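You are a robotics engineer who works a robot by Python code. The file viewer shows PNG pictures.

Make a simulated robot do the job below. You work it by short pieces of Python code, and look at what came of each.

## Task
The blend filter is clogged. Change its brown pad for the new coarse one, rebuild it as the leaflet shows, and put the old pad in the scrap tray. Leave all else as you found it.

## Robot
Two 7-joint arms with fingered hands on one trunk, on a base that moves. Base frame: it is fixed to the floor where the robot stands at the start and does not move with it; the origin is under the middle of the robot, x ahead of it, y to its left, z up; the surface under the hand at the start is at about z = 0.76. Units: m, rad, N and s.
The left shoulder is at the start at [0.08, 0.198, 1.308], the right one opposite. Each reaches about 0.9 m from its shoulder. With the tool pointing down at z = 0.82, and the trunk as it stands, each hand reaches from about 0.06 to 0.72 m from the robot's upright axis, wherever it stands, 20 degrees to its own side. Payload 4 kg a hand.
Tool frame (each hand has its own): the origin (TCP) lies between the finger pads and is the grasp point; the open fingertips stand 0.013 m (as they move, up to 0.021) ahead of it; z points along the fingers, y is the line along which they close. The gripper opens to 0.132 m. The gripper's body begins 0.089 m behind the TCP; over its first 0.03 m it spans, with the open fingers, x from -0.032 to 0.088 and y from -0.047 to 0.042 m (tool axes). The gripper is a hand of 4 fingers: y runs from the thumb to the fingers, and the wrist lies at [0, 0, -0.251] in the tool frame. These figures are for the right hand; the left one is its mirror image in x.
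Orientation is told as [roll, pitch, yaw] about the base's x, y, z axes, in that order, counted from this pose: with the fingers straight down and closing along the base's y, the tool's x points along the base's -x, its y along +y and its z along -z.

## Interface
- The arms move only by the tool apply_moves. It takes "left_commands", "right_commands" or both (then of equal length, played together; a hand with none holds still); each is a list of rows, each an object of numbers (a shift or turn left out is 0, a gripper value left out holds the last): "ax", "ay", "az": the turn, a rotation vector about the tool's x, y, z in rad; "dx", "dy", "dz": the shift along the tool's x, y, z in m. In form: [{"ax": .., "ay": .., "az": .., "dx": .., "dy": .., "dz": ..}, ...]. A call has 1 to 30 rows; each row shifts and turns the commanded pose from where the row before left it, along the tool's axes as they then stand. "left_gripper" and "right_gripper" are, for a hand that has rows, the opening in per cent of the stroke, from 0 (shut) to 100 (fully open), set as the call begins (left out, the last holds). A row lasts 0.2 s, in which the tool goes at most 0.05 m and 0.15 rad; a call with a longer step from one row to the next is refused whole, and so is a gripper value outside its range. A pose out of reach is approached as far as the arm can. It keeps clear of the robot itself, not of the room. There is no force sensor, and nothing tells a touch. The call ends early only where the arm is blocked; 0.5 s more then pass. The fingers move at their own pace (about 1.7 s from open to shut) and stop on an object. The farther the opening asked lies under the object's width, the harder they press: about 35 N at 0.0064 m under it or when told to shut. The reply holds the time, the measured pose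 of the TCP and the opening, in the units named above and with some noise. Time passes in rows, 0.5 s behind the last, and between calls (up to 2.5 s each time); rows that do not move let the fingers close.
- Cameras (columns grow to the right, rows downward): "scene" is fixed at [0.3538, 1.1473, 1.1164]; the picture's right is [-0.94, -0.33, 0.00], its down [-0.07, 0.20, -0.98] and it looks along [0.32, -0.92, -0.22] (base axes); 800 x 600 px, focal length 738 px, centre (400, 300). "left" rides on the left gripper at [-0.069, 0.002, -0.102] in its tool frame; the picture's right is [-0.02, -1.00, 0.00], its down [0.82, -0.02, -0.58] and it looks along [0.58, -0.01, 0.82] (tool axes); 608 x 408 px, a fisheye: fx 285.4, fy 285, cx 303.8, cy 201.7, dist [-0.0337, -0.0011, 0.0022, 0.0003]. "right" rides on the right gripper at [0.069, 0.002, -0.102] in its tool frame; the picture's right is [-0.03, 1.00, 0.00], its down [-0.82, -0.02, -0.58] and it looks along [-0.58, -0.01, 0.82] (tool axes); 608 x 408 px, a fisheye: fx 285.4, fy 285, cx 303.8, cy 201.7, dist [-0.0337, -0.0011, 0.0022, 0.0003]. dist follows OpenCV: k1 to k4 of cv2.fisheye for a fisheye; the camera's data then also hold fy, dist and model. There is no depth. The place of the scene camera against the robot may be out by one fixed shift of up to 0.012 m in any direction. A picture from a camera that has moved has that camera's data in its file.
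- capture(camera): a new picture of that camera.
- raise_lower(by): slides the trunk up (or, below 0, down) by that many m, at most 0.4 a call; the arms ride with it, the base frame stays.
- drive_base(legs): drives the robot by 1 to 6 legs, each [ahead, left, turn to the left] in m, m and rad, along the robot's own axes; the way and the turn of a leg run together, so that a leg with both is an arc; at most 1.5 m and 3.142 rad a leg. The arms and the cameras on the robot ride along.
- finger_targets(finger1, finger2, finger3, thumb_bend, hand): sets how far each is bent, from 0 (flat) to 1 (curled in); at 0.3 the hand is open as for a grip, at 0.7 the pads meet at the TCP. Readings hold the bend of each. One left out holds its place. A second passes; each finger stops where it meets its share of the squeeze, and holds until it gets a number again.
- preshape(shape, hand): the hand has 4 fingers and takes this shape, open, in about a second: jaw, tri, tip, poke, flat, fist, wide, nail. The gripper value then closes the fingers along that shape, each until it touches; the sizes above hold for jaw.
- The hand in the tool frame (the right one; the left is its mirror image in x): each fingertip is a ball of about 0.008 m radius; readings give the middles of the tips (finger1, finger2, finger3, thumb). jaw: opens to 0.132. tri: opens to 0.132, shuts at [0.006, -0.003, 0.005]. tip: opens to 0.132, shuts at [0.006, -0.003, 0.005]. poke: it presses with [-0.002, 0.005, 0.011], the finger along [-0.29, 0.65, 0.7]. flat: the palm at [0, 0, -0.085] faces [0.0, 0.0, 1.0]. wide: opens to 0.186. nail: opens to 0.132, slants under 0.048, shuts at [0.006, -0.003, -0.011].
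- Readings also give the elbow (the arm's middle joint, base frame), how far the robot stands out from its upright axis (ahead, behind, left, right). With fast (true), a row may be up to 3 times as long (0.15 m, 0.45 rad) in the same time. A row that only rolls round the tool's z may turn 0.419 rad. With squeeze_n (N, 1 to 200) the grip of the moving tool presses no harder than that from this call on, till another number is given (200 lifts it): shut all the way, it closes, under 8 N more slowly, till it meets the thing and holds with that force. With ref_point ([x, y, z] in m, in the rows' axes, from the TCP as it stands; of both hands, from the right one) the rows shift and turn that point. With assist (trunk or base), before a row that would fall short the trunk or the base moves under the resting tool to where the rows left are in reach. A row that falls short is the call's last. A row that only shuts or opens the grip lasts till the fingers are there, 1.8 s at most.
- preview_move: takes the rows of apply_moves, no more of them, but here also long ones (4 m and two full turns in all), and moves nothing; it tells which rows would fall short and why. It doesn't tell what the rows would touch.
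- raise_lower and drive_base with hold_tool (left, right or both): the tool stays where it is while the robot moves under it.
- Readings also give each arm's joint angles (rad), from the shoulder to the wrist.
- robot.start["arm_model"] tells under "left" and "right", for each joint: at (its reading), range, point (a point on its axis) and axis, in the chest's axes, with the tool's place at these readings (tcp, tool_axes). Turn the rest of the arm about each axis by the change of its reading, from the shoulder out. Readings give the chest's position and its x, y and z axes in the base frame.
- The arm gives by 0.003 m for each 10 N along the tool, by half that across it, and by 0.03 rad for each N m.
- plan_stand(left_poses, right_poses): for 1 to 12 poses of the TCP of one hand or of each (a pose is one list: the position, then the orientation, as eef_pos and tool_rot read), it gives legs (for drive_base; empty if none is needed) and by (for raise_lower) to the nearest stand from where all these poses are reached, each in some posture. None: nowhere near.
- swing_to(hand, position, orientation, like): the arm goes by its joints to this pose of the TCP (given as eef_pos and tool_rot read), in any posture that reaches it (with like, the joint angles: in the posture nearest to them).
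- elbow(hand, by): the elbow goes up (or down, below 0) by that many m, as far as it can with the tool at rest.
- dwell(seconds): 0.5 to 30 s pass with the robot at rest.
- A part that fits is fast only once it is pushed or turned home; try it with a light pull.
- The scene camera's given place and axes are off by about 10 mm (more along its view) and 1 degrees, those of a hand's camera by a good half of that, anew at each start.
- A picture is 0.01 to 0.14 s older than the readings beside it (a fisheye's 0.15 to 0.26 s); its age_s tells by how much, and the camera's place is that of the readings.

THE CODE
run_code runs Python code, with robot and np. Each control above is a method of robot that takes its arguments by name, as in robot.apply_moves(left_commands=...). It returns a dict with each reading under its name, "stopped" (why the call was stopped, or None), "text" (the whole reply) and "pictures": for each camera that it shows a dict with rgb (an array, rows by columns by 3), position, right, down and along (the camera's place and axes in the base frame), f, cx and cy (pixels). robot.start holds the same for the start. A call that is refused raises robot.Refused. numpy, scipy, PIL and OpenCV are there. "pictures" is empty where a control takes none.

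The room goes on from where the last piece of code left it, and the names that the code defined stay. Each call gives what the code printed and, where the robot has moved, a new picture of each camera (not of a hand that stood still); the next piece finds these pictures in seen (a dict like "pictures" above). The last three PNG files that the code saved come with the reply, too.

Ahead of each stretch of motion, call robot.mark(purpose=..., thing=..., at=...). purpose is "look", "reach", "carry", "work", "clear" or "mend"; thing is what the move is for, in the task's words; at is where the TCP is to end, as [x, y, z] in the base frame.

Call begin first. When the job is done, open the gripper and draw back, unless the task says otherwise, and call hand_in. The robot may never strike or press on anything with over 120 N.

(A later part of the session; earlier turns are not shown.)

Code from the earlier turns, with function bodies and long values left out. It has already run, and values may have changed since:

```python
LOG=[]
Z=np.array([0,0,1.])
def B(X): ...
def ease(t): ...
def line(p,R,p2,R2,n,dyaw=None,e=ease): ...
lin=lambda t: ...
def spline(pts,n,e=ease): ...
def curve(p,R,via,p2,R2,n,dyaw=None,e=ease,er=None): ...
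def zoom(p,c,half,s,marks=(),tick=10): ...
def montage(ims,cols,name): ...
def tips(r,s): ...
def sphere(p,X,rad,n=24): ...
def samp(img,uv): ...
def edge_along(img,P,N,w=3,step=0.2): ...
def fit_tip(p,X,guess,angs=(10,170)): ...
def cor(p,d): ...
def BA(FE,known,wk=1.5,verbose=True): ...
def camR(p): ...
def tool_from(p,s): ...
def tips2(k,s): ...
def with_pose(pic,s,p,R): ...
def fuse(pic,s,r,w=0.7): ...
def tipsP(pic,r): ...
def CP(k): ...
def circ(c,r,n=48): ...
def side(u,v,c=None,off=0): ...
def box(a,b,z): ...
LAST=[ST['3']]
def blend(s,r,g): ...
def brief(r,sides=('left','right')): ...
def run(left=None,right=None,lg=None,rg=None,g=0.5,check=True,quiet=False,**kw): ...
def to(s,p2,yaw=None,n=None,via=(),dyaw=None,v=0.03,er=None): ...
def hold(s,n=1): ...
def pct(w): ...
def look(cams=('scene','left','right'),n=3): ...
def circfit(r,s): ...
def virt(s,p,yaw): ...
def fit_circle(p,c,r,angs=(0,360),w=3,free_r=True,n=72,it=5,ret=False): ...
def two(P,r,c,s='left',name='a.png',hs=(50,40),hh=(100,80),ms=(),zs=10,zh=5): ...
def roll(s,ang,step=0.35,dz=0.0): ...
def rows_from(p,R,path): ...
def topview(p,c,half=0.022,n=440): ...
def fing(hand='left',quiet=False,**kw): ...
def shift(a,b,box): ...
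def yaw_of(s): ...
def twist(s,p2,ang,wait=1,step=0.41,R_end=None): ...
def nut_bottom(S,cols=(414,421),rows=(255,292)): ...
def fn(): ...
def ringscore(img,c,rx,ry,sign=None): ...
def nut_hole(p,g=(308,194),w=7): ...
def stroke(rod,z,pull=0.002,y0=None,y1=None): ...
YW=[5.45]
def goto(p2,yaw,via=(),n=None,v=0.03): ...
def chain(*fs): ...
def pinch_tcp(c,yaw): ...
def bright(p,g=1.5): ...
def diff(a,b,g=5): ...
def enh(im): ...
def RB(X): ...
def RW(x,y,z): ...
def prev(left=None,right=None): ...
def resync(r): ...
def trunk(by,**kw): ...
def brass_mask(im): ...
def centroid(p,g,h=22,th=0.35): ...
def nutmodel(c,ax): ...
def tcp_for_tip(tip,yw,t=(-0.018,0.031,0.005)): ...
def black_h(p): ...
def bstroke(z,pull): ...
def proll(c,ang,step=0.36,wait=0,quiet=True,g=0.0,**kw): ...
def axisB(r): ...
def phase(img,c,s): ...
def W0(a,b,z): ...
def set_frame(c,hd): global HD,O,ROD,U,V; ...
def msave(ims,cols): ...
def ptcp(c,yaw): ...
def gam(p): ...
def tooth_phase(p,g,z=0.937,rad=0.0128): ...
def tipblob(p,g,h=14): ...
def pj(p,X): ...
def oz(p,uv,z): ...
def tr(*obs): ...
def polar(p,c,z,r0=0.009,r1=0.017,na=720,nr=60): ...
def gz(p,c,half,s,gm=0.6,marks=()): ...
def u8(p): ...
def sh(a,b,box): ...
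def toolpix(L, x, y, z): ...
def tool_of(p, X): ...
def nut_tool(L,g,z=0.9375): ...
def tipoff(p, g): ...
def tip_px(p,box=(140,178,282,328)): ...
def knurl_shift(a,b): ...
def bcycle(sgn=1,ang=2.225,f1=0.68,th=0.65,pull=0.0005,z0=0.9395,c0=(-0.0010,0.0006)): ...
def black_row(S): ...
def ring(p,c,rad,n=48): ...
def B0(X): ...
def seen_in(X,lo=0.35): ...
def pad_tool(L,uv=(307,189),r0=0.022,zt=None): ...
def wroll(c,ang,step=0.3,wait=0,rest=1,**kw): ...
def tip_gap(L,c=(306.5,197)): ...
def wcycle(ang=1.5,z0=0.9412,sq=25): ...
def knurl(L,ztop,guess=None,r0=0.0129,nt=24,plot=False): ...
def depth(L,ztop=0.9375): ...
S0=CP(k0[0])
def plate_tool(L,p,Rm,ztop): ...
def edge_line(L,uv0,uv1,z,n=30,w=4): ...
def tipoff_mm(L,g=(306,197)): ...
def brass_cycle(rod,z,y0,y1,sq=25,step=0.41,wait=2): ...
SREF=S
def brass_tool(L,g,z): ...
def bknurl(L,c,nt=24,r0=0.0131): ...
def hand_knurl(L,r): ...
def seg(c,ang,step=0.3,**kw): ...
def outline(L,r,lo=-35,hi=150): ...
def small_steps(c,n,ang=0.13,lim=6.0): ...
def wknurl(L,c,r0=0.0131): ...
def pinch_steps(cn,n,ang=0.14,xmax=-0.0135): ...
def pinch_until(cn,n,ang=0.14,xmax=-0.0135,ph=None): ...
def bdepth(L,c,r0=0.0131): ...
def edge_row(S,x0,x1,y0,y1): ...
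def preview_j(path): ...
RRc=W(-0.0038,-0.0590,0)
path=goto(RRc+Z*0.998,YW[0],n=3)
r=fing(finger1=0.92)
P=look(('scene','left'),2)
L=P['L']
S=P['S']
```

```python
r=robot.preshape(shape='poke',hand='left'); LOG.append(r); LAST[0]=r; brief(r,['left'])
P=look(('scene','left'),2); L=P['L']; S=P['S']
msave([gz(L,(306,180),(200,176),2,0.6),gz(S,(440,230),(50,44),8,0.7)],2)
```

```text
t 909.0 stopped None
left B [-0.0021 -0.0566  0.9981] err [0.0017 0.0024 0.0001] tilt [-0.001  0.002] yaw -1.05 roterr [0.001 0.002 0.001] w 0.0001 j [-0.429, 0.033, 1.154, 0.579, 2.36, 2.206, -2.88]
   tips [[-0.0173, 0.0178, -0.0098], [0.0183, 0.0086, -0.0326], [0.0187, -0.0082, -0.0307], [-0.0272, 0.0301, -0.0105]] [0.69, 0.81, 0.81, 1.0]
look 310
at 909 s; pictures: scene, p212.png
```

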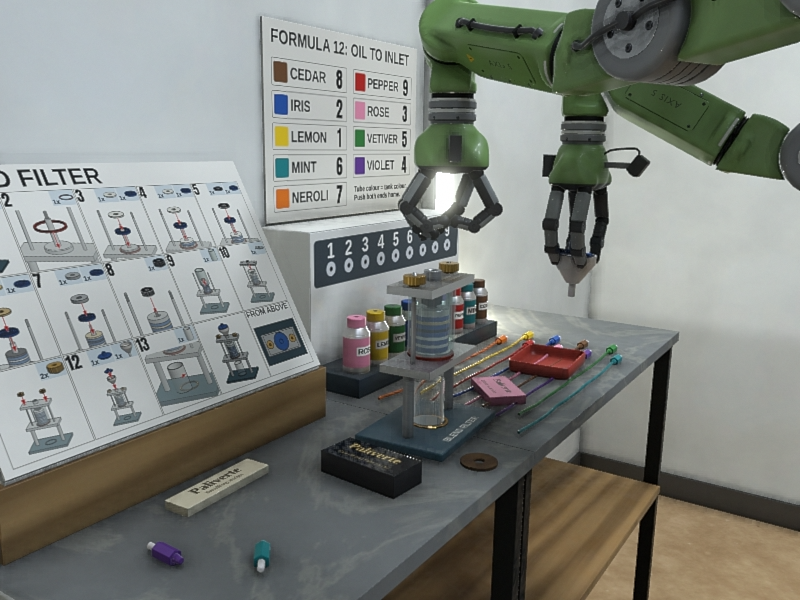

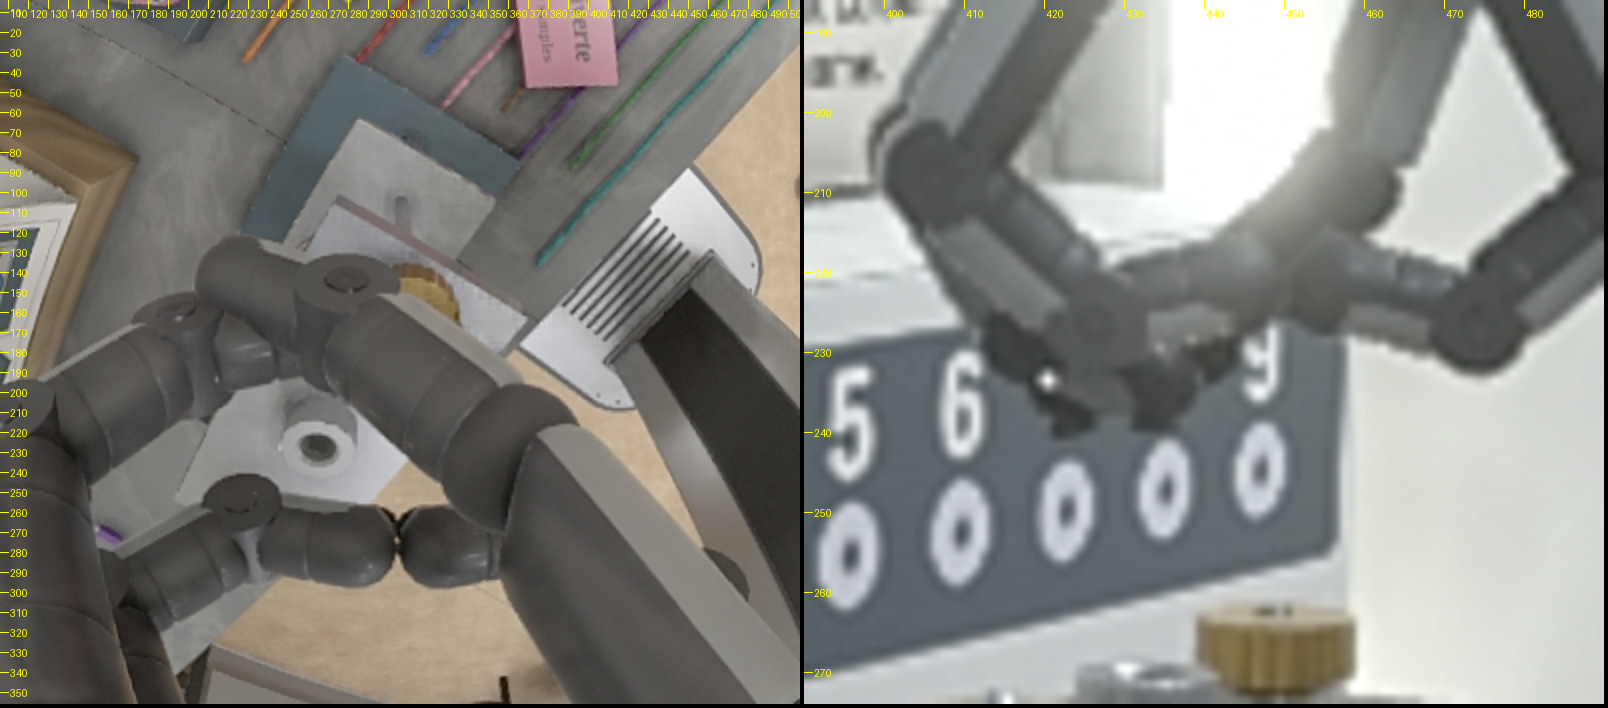

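```python
r=fing(finger1=1.0,thumb_bend=1.0,finger2=0.5,finger3=0.5)
P=look(('scene','left'),2); L=P['L']; S=P['S']
msave([gz(L,(306,180),(200,176),2,0.6),gz(S,(440,230),(50,44),8,0.7)],2)
```

```text
t 910.3 stopped None
left B [-0.002  -0.0566  0.9981] err [0.0018 0.0024 0.0001] tilt [-0.001  0.002] yaw -1.05 roterr [0.001 0.002 0.001] w 0.002 j [-0.429, 0.033, 1.154, 0.579, 2.36, 2.206, -2.88]
   tips [[-0.018, 0.0059, -0.0098], [0.0181, 0.0206, -0.0103], [0.0187, -0.0193, -0.0085], [-0.0262, 0.0209, -0.0134]] [0.75, 0.68, 0.67, 0.98]
look 311
at 910 s; pictures: scene, p213.png
```

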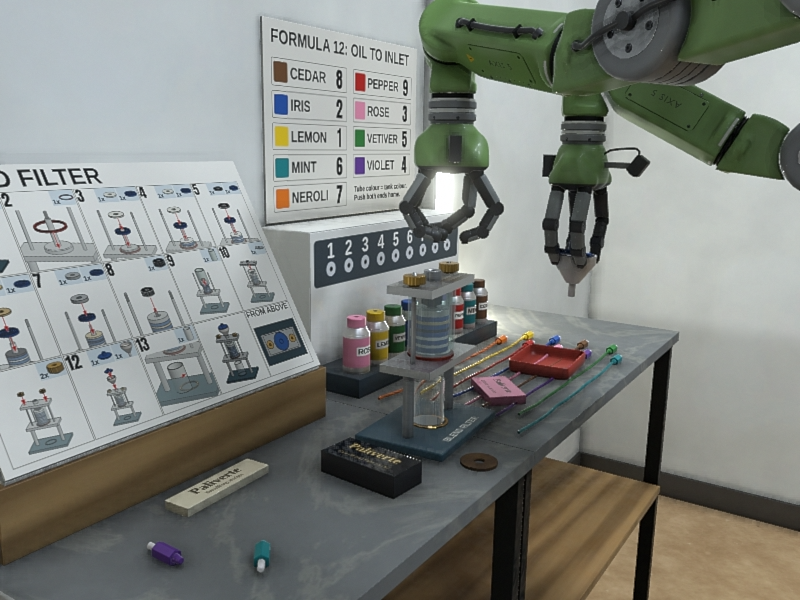

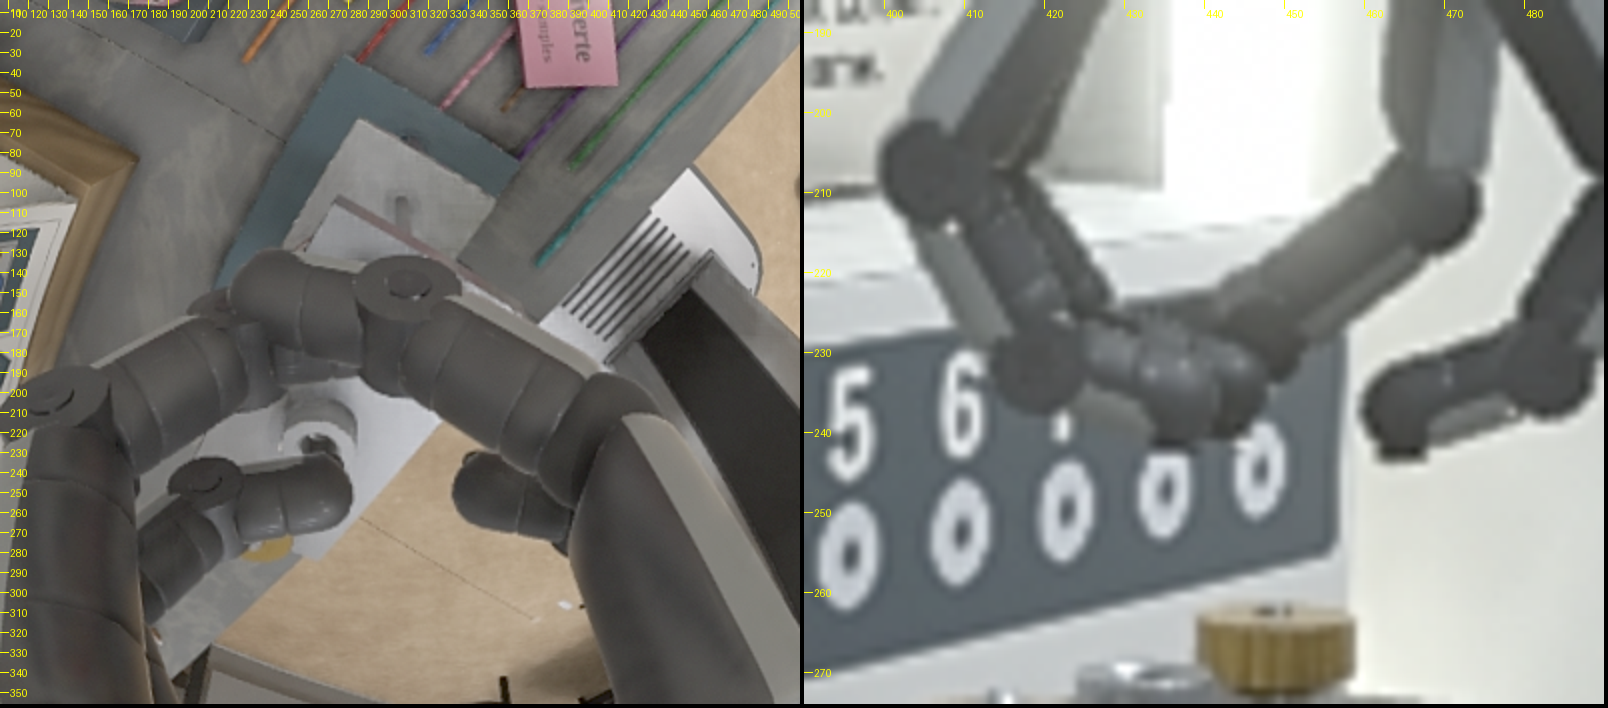

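```python
r=robot.dwell(seconds=1.0); LOG.append(r); LAST[0]=r; brief(r,['left'])
P=look(('scene','left'),2); L=P['L']; S=P['S']
msave([gz(L,(306,180),(100,88),4,0.5),gz(S,(440,230),(50,44),8,0.6)],2)
```

```text
t 911.3 stopped None
left B [-0.0021 -0.0565  0.998 ] err [0.0017 0.0025 0.    ] tilt [-0.001  0.002] yaw -1.05 roterr [0.001 0.002 0.001] w 0.0025 j [-0.429, 0.033, 1.154, 0.579, 2.36, 2.206, -2.88]
   tips [[-0.0183, 0.005, -0.0086], [0.0186, 0.0372, 0.0042], [0.0181, -0.0396, 0.0033], [-0.0263, 0.02, -0.0129]] [0.75, 0.53, 0.52, 1.0]
look 312
at 911 s; pictures: scene, p214.png
```

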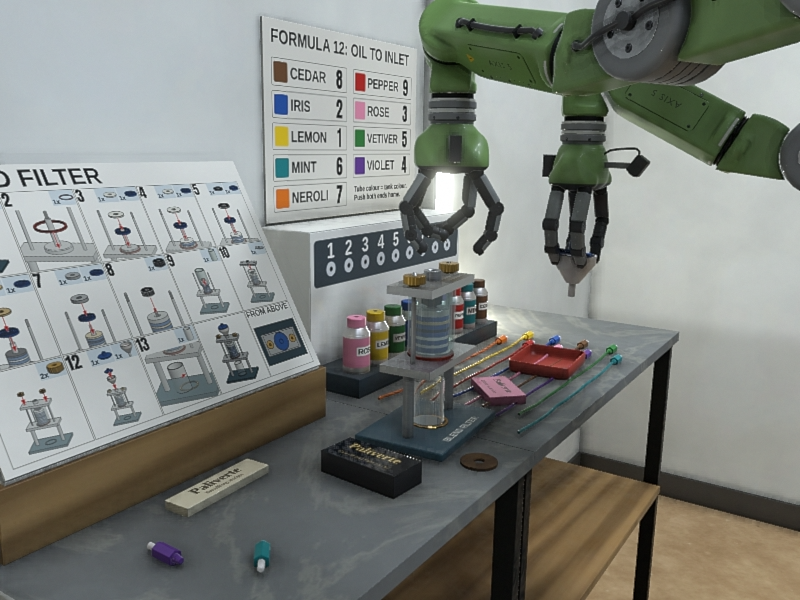

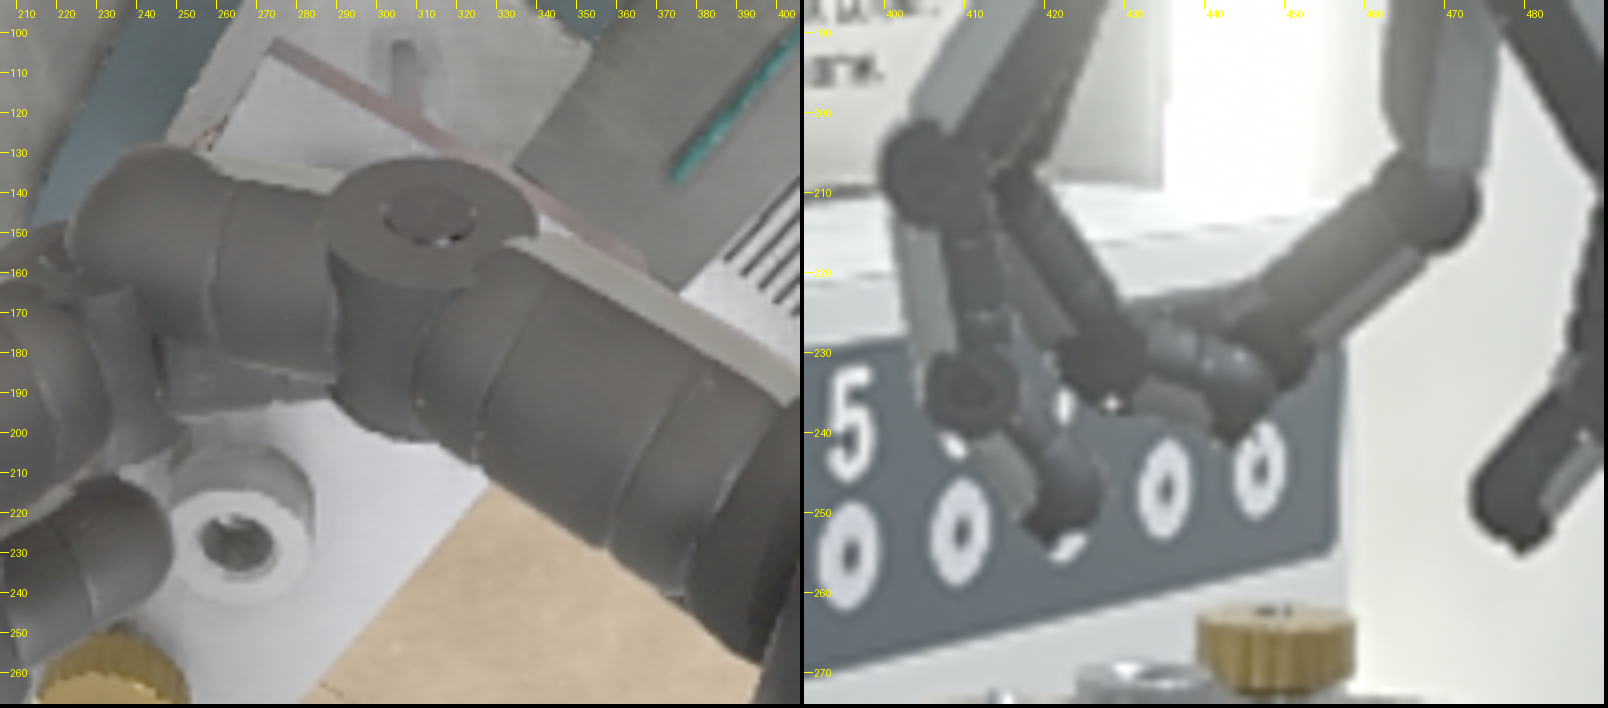

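```python
r=fing(finger1=0.45)
r=robot.dwell(seconds=0.8); LOG.append(r); LAST[0]=r; brief(r,['left'])
P=look(('scene','left'),2); L=P['L']; S=P['S']
msave([gz(L,(306,180),(200,176),2,0.5),gz(S,(440,230),(50,44),8,0.6)],2)
```

```text
t 912.6 stopped None
left B [-0.002  -0.0565  0.9981] err [0.0018 0.0025 0.0001] tilt [-0.001  0.002] yaw -1.05 roterr [0.001 0.002 0.001] w 0.0019 j [-0.429, 0.033, 1.154, 0.579, 2.36, 2.206, -2.88]
   tips [[-0.0183, 0.0097, -0.0054], [0.0182, 0.0418, 0.0049], [0.0182, -0.0414, 0.0054], [-0.0271, 0.0218, -0.0115]] [0.72, 0.5, 0.5, 1.0]
t 913.4 stopped None
left B [-0.002  -0.0565  0.9981] err [0.0018 0.0025 0.0001] tilt [-0.001  0.002] yaw -1.05 roterr [0.001 0.002 0.001] w 0.0015 j [-0.429, 0.033, 1.154, 0.579, 2.36, 2.206, -2.88]
   tips [[-0.0184, 0.0104, -0.0051], [0.0182, 0.0418, 0.0049], [0.0182, -0.0414, 0.0054], [-0.0268, 0.0227, -0.0104]] [0.72, 0.5, 0.5, 1.0]
look 313
at 913 s; pictures: scene, p215.png
```

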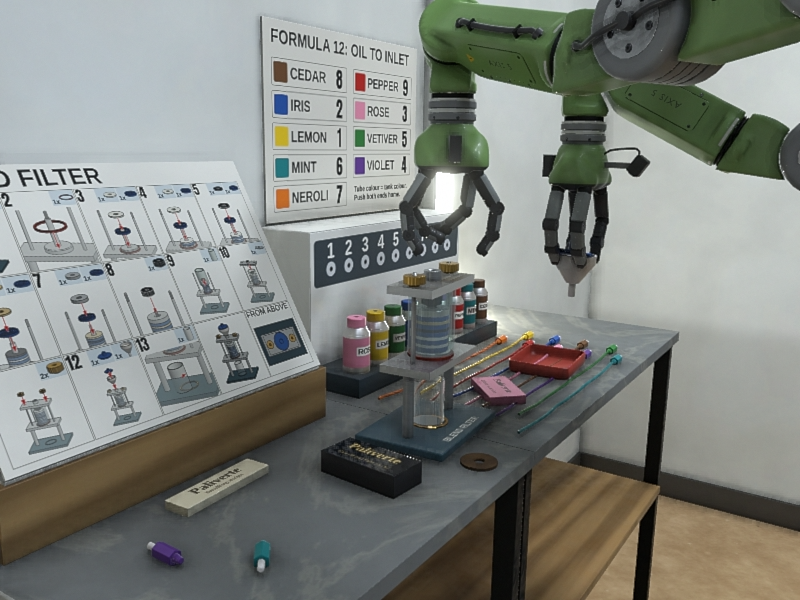

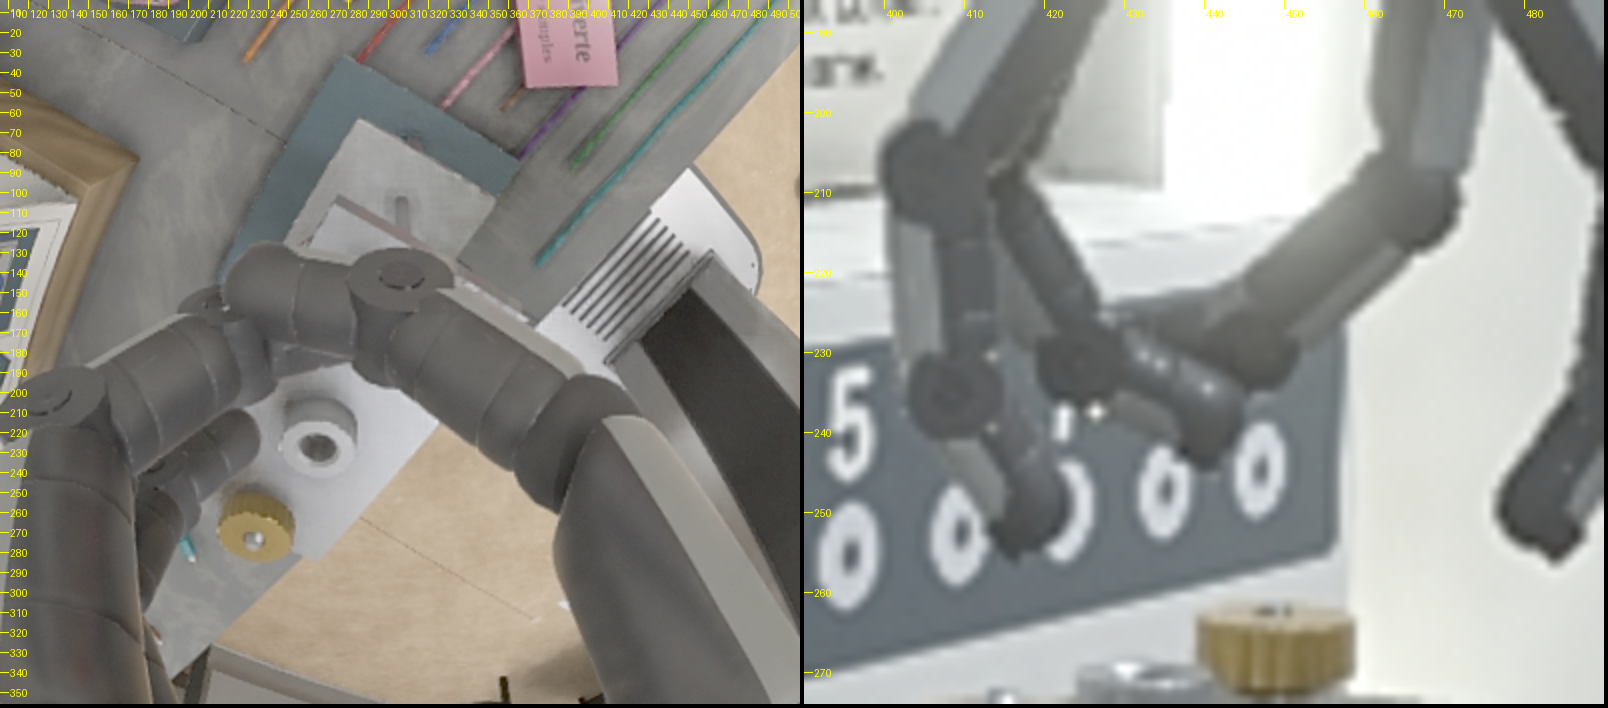

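```python
r=fing(finger1=0.0)
r=robot.dwell(seconds=1.0); LOG.append(r); LAST[0]=r; brief(r,['left'])
print(r['text'])
P=look(('scene','left'),2); L=P['L']; S=P['S']
msave([gz(L,(286,180),(100,88),4,0.45),gz(S,(440,230),(33,29),12,0.5)],2)
```

```text
t 914.7 stopped None
left B [-0.002  -0.0565  0.998 ] err [0.0018 0.0025 0.    ] tilt [-0.001  0.002] yaw -1.05 roterr [0.001 0.002 0.001] w 0.0013 j [-0.429, 0.033, 1.154, 0.579, 2.36, 2.206, -2.88]
   tips [[-0.0184, 0.0104, -0.0051], [0.0182, 0.0418, 0.0049], [0.0182, -0.0414, 0.0054], [-0.0266, 0.0216, -0.0115]] [0.72, 0.5, 0.5, 1.0]
t 915.7 stopped None
left B [-0.002  -0.0565  0.9981] err [0.0018 0.0025 0.0001] tilt [-0.001  0.002] yaw -1.05 roterr [0.001 0.002 0.001] w 0.0017 j [-0.429, 0.033, 1.154, 0.579, 2.36, 2.206, -2.88]
   tips [[-0.0184, 0.0104, -0.0051], [0.0182, 0.0418, 0.0049], [0.0182, -0.0414, 0.0054], [-0.0271, 0.023, -0.0124]] [0.72, 0.5, 0.5, 1.0]
t: 915.7
left_eef_pos: [0.601, 0.2306, 0.9981]
left_tool_rot: [-0.001, 0.002, -1.191]
left_grip_width: 0.0017
left_shape: fingers
left_bend: [0.72, 0.5, 0.5, 1.0]
left_fingertips: [[-0.0184, 0.0104, -0.0051], [0.0182, 0.0418, 0.0049], [0.0182, -0.0414, 0.0054], [-0.0271, 0.023, -0.0124]]
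left_joint angles: [-0.429, 0.033, 1.154, 0.579, 2.36, 2.206, -2.88]
left_elbow: [0.3579, 0.4174, 1.2264]
right_eef_pos: [0.4534, 0.1005, 0.9757]
right_tool_rot: [0.002, -0.001, -0.255]
right_grip_width: 0.03
right_shape: jaw
right_bend: [0.6, 0.6, 0.61, 0.62]
right_fingertips: [[0.0178, 0.0254, 0.0061], [-0.018, 0.0252, 0.0047], [-0.0178, -0.0236, 0.0046], [0.0199, -0.0232, 0.0065]]
right_joint angles: [-0.106, -0.307, 0.648, 1.717, 1.864, 2.845, 0.419]
right_elbow: [0.1674, 0.1402, 1.1157]
trunk travel left (down, up): [-0.832, 0.008]
robot x, y, heading: [0.0985, 0.3539, -0.231]
stands out: [0.586, 0.275, 0.287, 0.275]
chest position: [0.0982, 0.3538, 1.4242]
chest axes: [[0.9727, -0.2322, -0.002], [0.2322, 0.9727, 0.0005], [0.0018, -0.0009, 1.0]]
look 314
at 916 s; pictures: scene, p216.png
```

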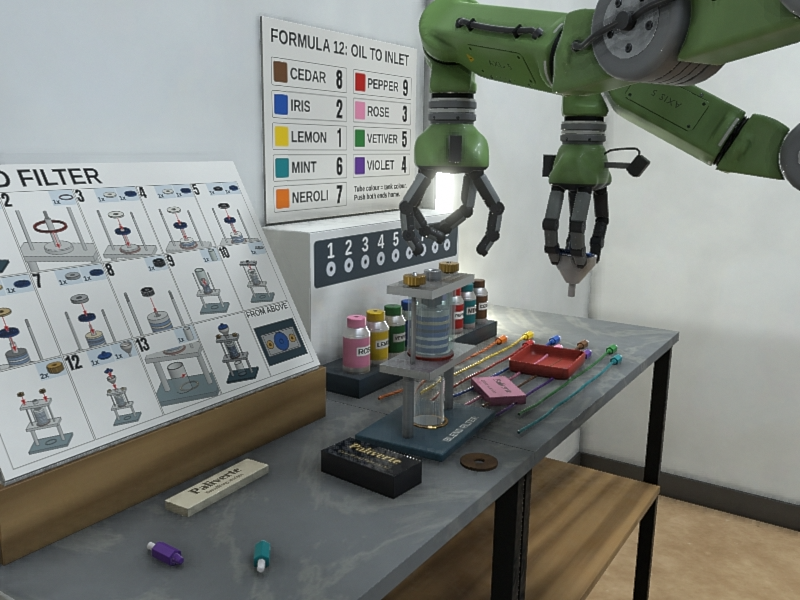

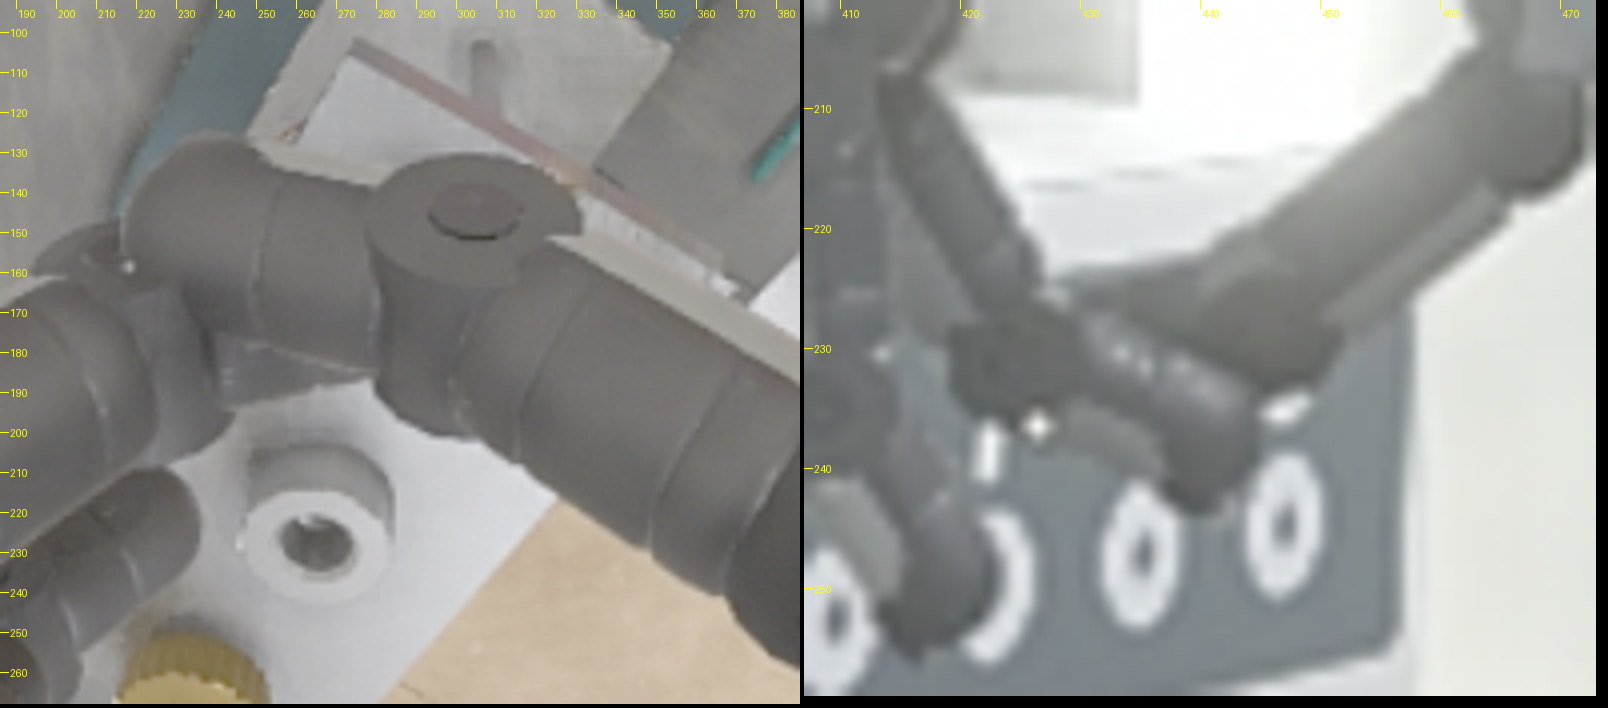

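```python
r=run(left=hold('left',2),g=0.0,squeeze_n=200)
r=fing(finger1=0.3)
print(r['right_fingertips'])
```

```text
t 916.6 stopped None
left B [-0.002  -0.0565  0.9981] err [0.0018 0.0025 0.0001] tilt [-0.001  0.002] yaw -1.05 roterr [0.001 0.002 0.001] w 0.0017 j [-0.429, 0.033, 1.154, 0.579, 2.36, 2.206, -2.88]
   tips [[-0.0184, 0.0102, -0.0055], [0.0182, 0.0418, 0.0049], [0.0182, -0.0414, 0.0054], [-0.0269, 0.024, -0.0117]] [0.71, 0.5, 0.5, 1.0]
t 917.9 stopped None
left B [-0.0021 -0.0565  0.998 ] err [0.0017 0.0025 0.    ] tilt [-0.001  0.002] yaw -1.05 roterr [0.001 0.002 0.001] w 0.0017 j [-0.429, 0.033, 1.154, 0.579, 2.36, 2.206, -2.88]
   tips [[-0.0184, 0.0102, -0.0055], [0.0182, 0.0418, 0.0049], [0.0182, -0.0414, 0.0054], [-0.0275, 0.0234, -0.0124]] [0.71, 0.5, 0.5, 1.0]
[[0.0178, 0.0254, 0.0061], [-0.018, 0.0252, 0.0047], [-0.0178, -0.0236, 0.0046], [0.0207, -0.0227, 0.0044]]
at 918 s; pictures: scene
```

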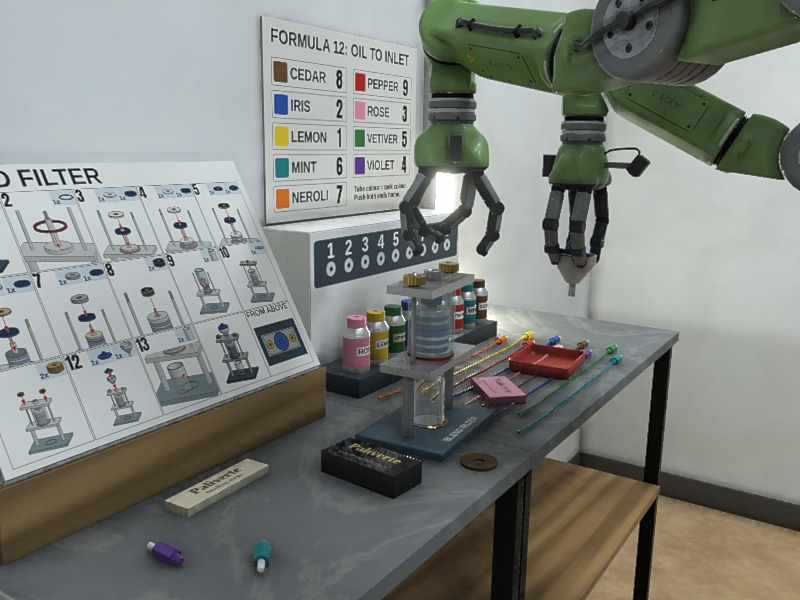

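```python
r=robot.preshape(shape='flat',hand='left'); LOG.append(r); LAST[0]=r; brief(r,['left'])
r=robot.dwell(seconds=1.5); LOG.append(r); LAST[0]=r; brief(r,['left'])
P=look(('scene','left'),2); L=P['L']; S=P['S']
msave([gz(L,(306,180),(100,88),4,0.45),gz(S,(445,230),(33,29),12,0.5)],2)
```

```text
t 918.8 stopped None
left B [-0.002  -0.0566  0.9981] err [0.0018 0.0024 0.0001] tilt [-0.001  0.002] yaw -1.05 roterr [0.001 0.002 0.001] w 0.0 j [-0.429, 0.035, 1.154, 0.579, 2.36, 2.206, -2.88]
   tips [[-0.0179, 0.0274, 0.0161], [0.018, 0.0112, 0.0152], [0.0176, -0.0113, 0.0138], [-0.0279, 0.0275, -0.0017]] [0.54, 0.63, 0.63, 0.3]
t 920.3 stopped None
left B [-0.002  -0.0565  0.9981] err [0.0018 0.0025 0.0001] tilt [-0.001  0.002] yaw -1.05 roterr [0.001 0.002 0.001] w 0.0 j [-0.429, 0.033, 1.154, 0.579, 2.36, 2.206, -2.88]
   tips [[-0.0187, 0.0263, 0.0151], [0.0177, 0.0092, 0.0139], [0.0181, -0.0089, 0.0138], [-0.0279, 0.0275, -0.0017]] [0.55, 0.64, 0.64, 0.3]
look 315
at 920 s; pictures: scene, p217.png
```

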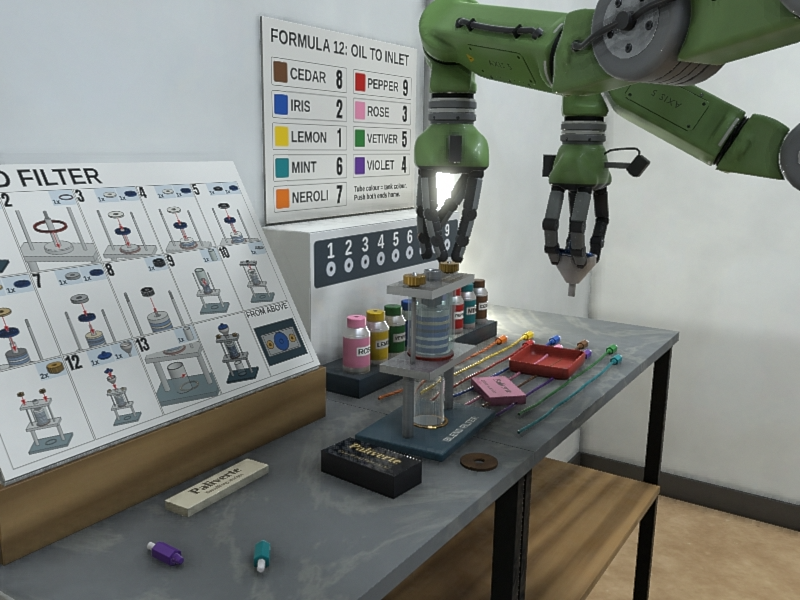

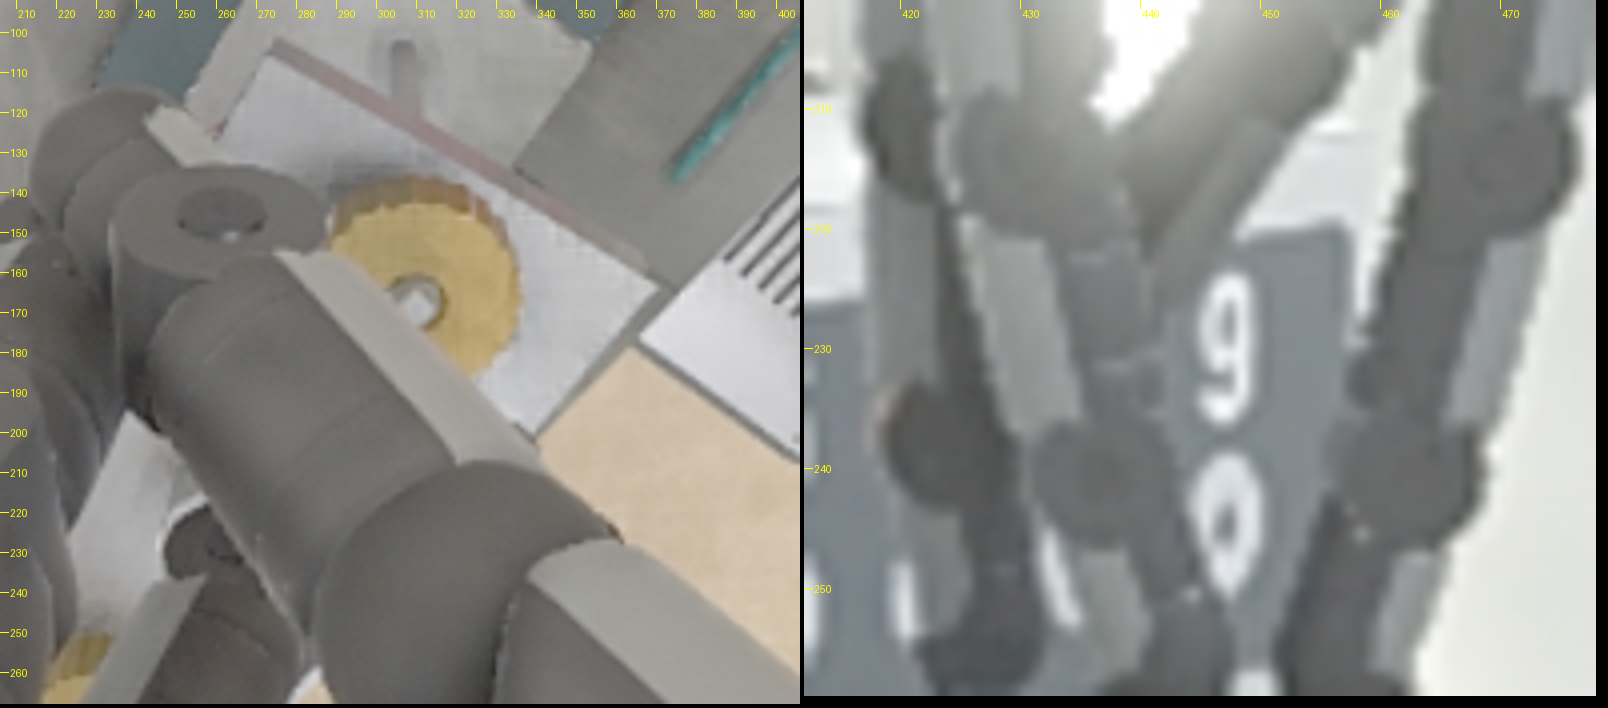

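```python
r=robot.preshape(shape='jaw',hand='left'); LOG.append(r); LAST[0]=r; brief(r,['left'])
```

```text
t 921.2 stopped None
left B [-0.0021 -0.0566  0.9981] err [0.0017 0.0024 0.0001] tilt [-0.001  0.002] yaw -1.05 roterr [0.001 0.002 0.001] w 0.1318 j [-0.429, 0.033, 1.154, 0.579, 2.36, 2.206, -2.88]
   tips [[-0.0177, 0.0724, 0.0067], [0.018, 0.0718, 0.0058], [0.0181, -0.0723, 0.0063], [-0.0185, -0.0705, 0.0078]] [0.31, 0.31, 0.31, 0.3]
at 921 s; pictures: scene, left
```

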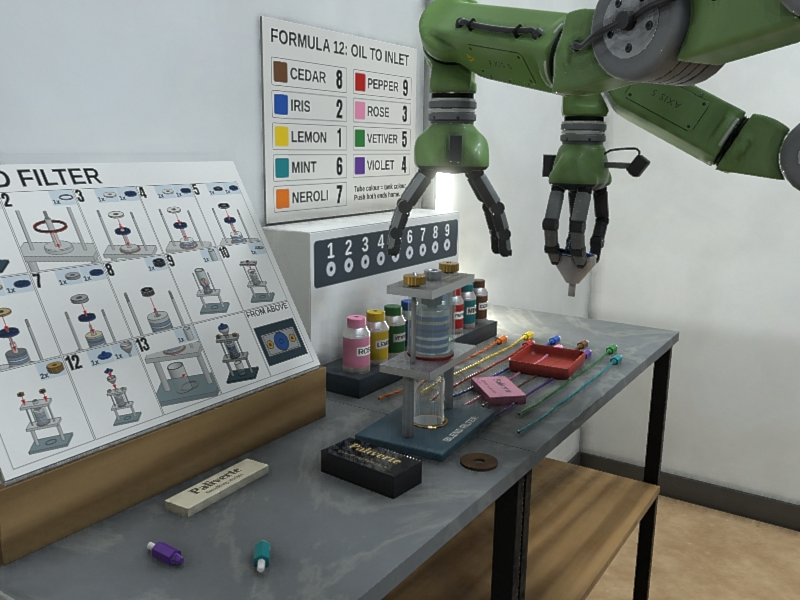

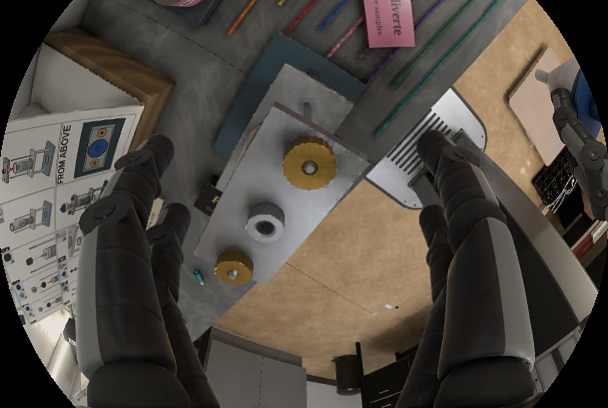

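```python
P=look(('scene','left'),6); L=P['L']; S=P['S']
print(sh(SREF,S,(375,355,470,445)))
cR=fit_circle(L,oz(L,(309,167),0.9715),0.013,w=4); print('right nut',B(cR[0]).round(4),cR[1:])
cL=fit_circle(L,oz(L,(233,270),0.970),0.013,w=3); print('left nut',B(cL[0]).round(4),cL[1:])
cS=fit_circle(L,oz(L,(265,228),0.972),0.011,w=3); print('socket',B(cS[0]).round(4),cS[1:])
msave([gz(S,(432,275),(45,22),20,0.7),gz(S0 if 'S0' in globals() else CP('S0'),(432,275),(45,22),20,0.7)],1)
msave([gz(L,(309,163),(32,32),14,0.7),gz(L,(245,250),(45,45),10,0.7)],2)
```

```text
look 316
[ 1.63 -0.17]
right nut [-0.004  -0.0573  0.9715] (np.float64(0.013160049379281648), 0.3199073573765706)
left nut [-0.0012  0.0391  0.97  ] (np.float64(0.012950879826732327), 0.2426874309927302)
socket [-0.0021 -0.0108  0.972 ] (np.float64(0.01060263734978555), 0.23963326536742588)
at 921 s; pictures: p218.png, p219.png
```

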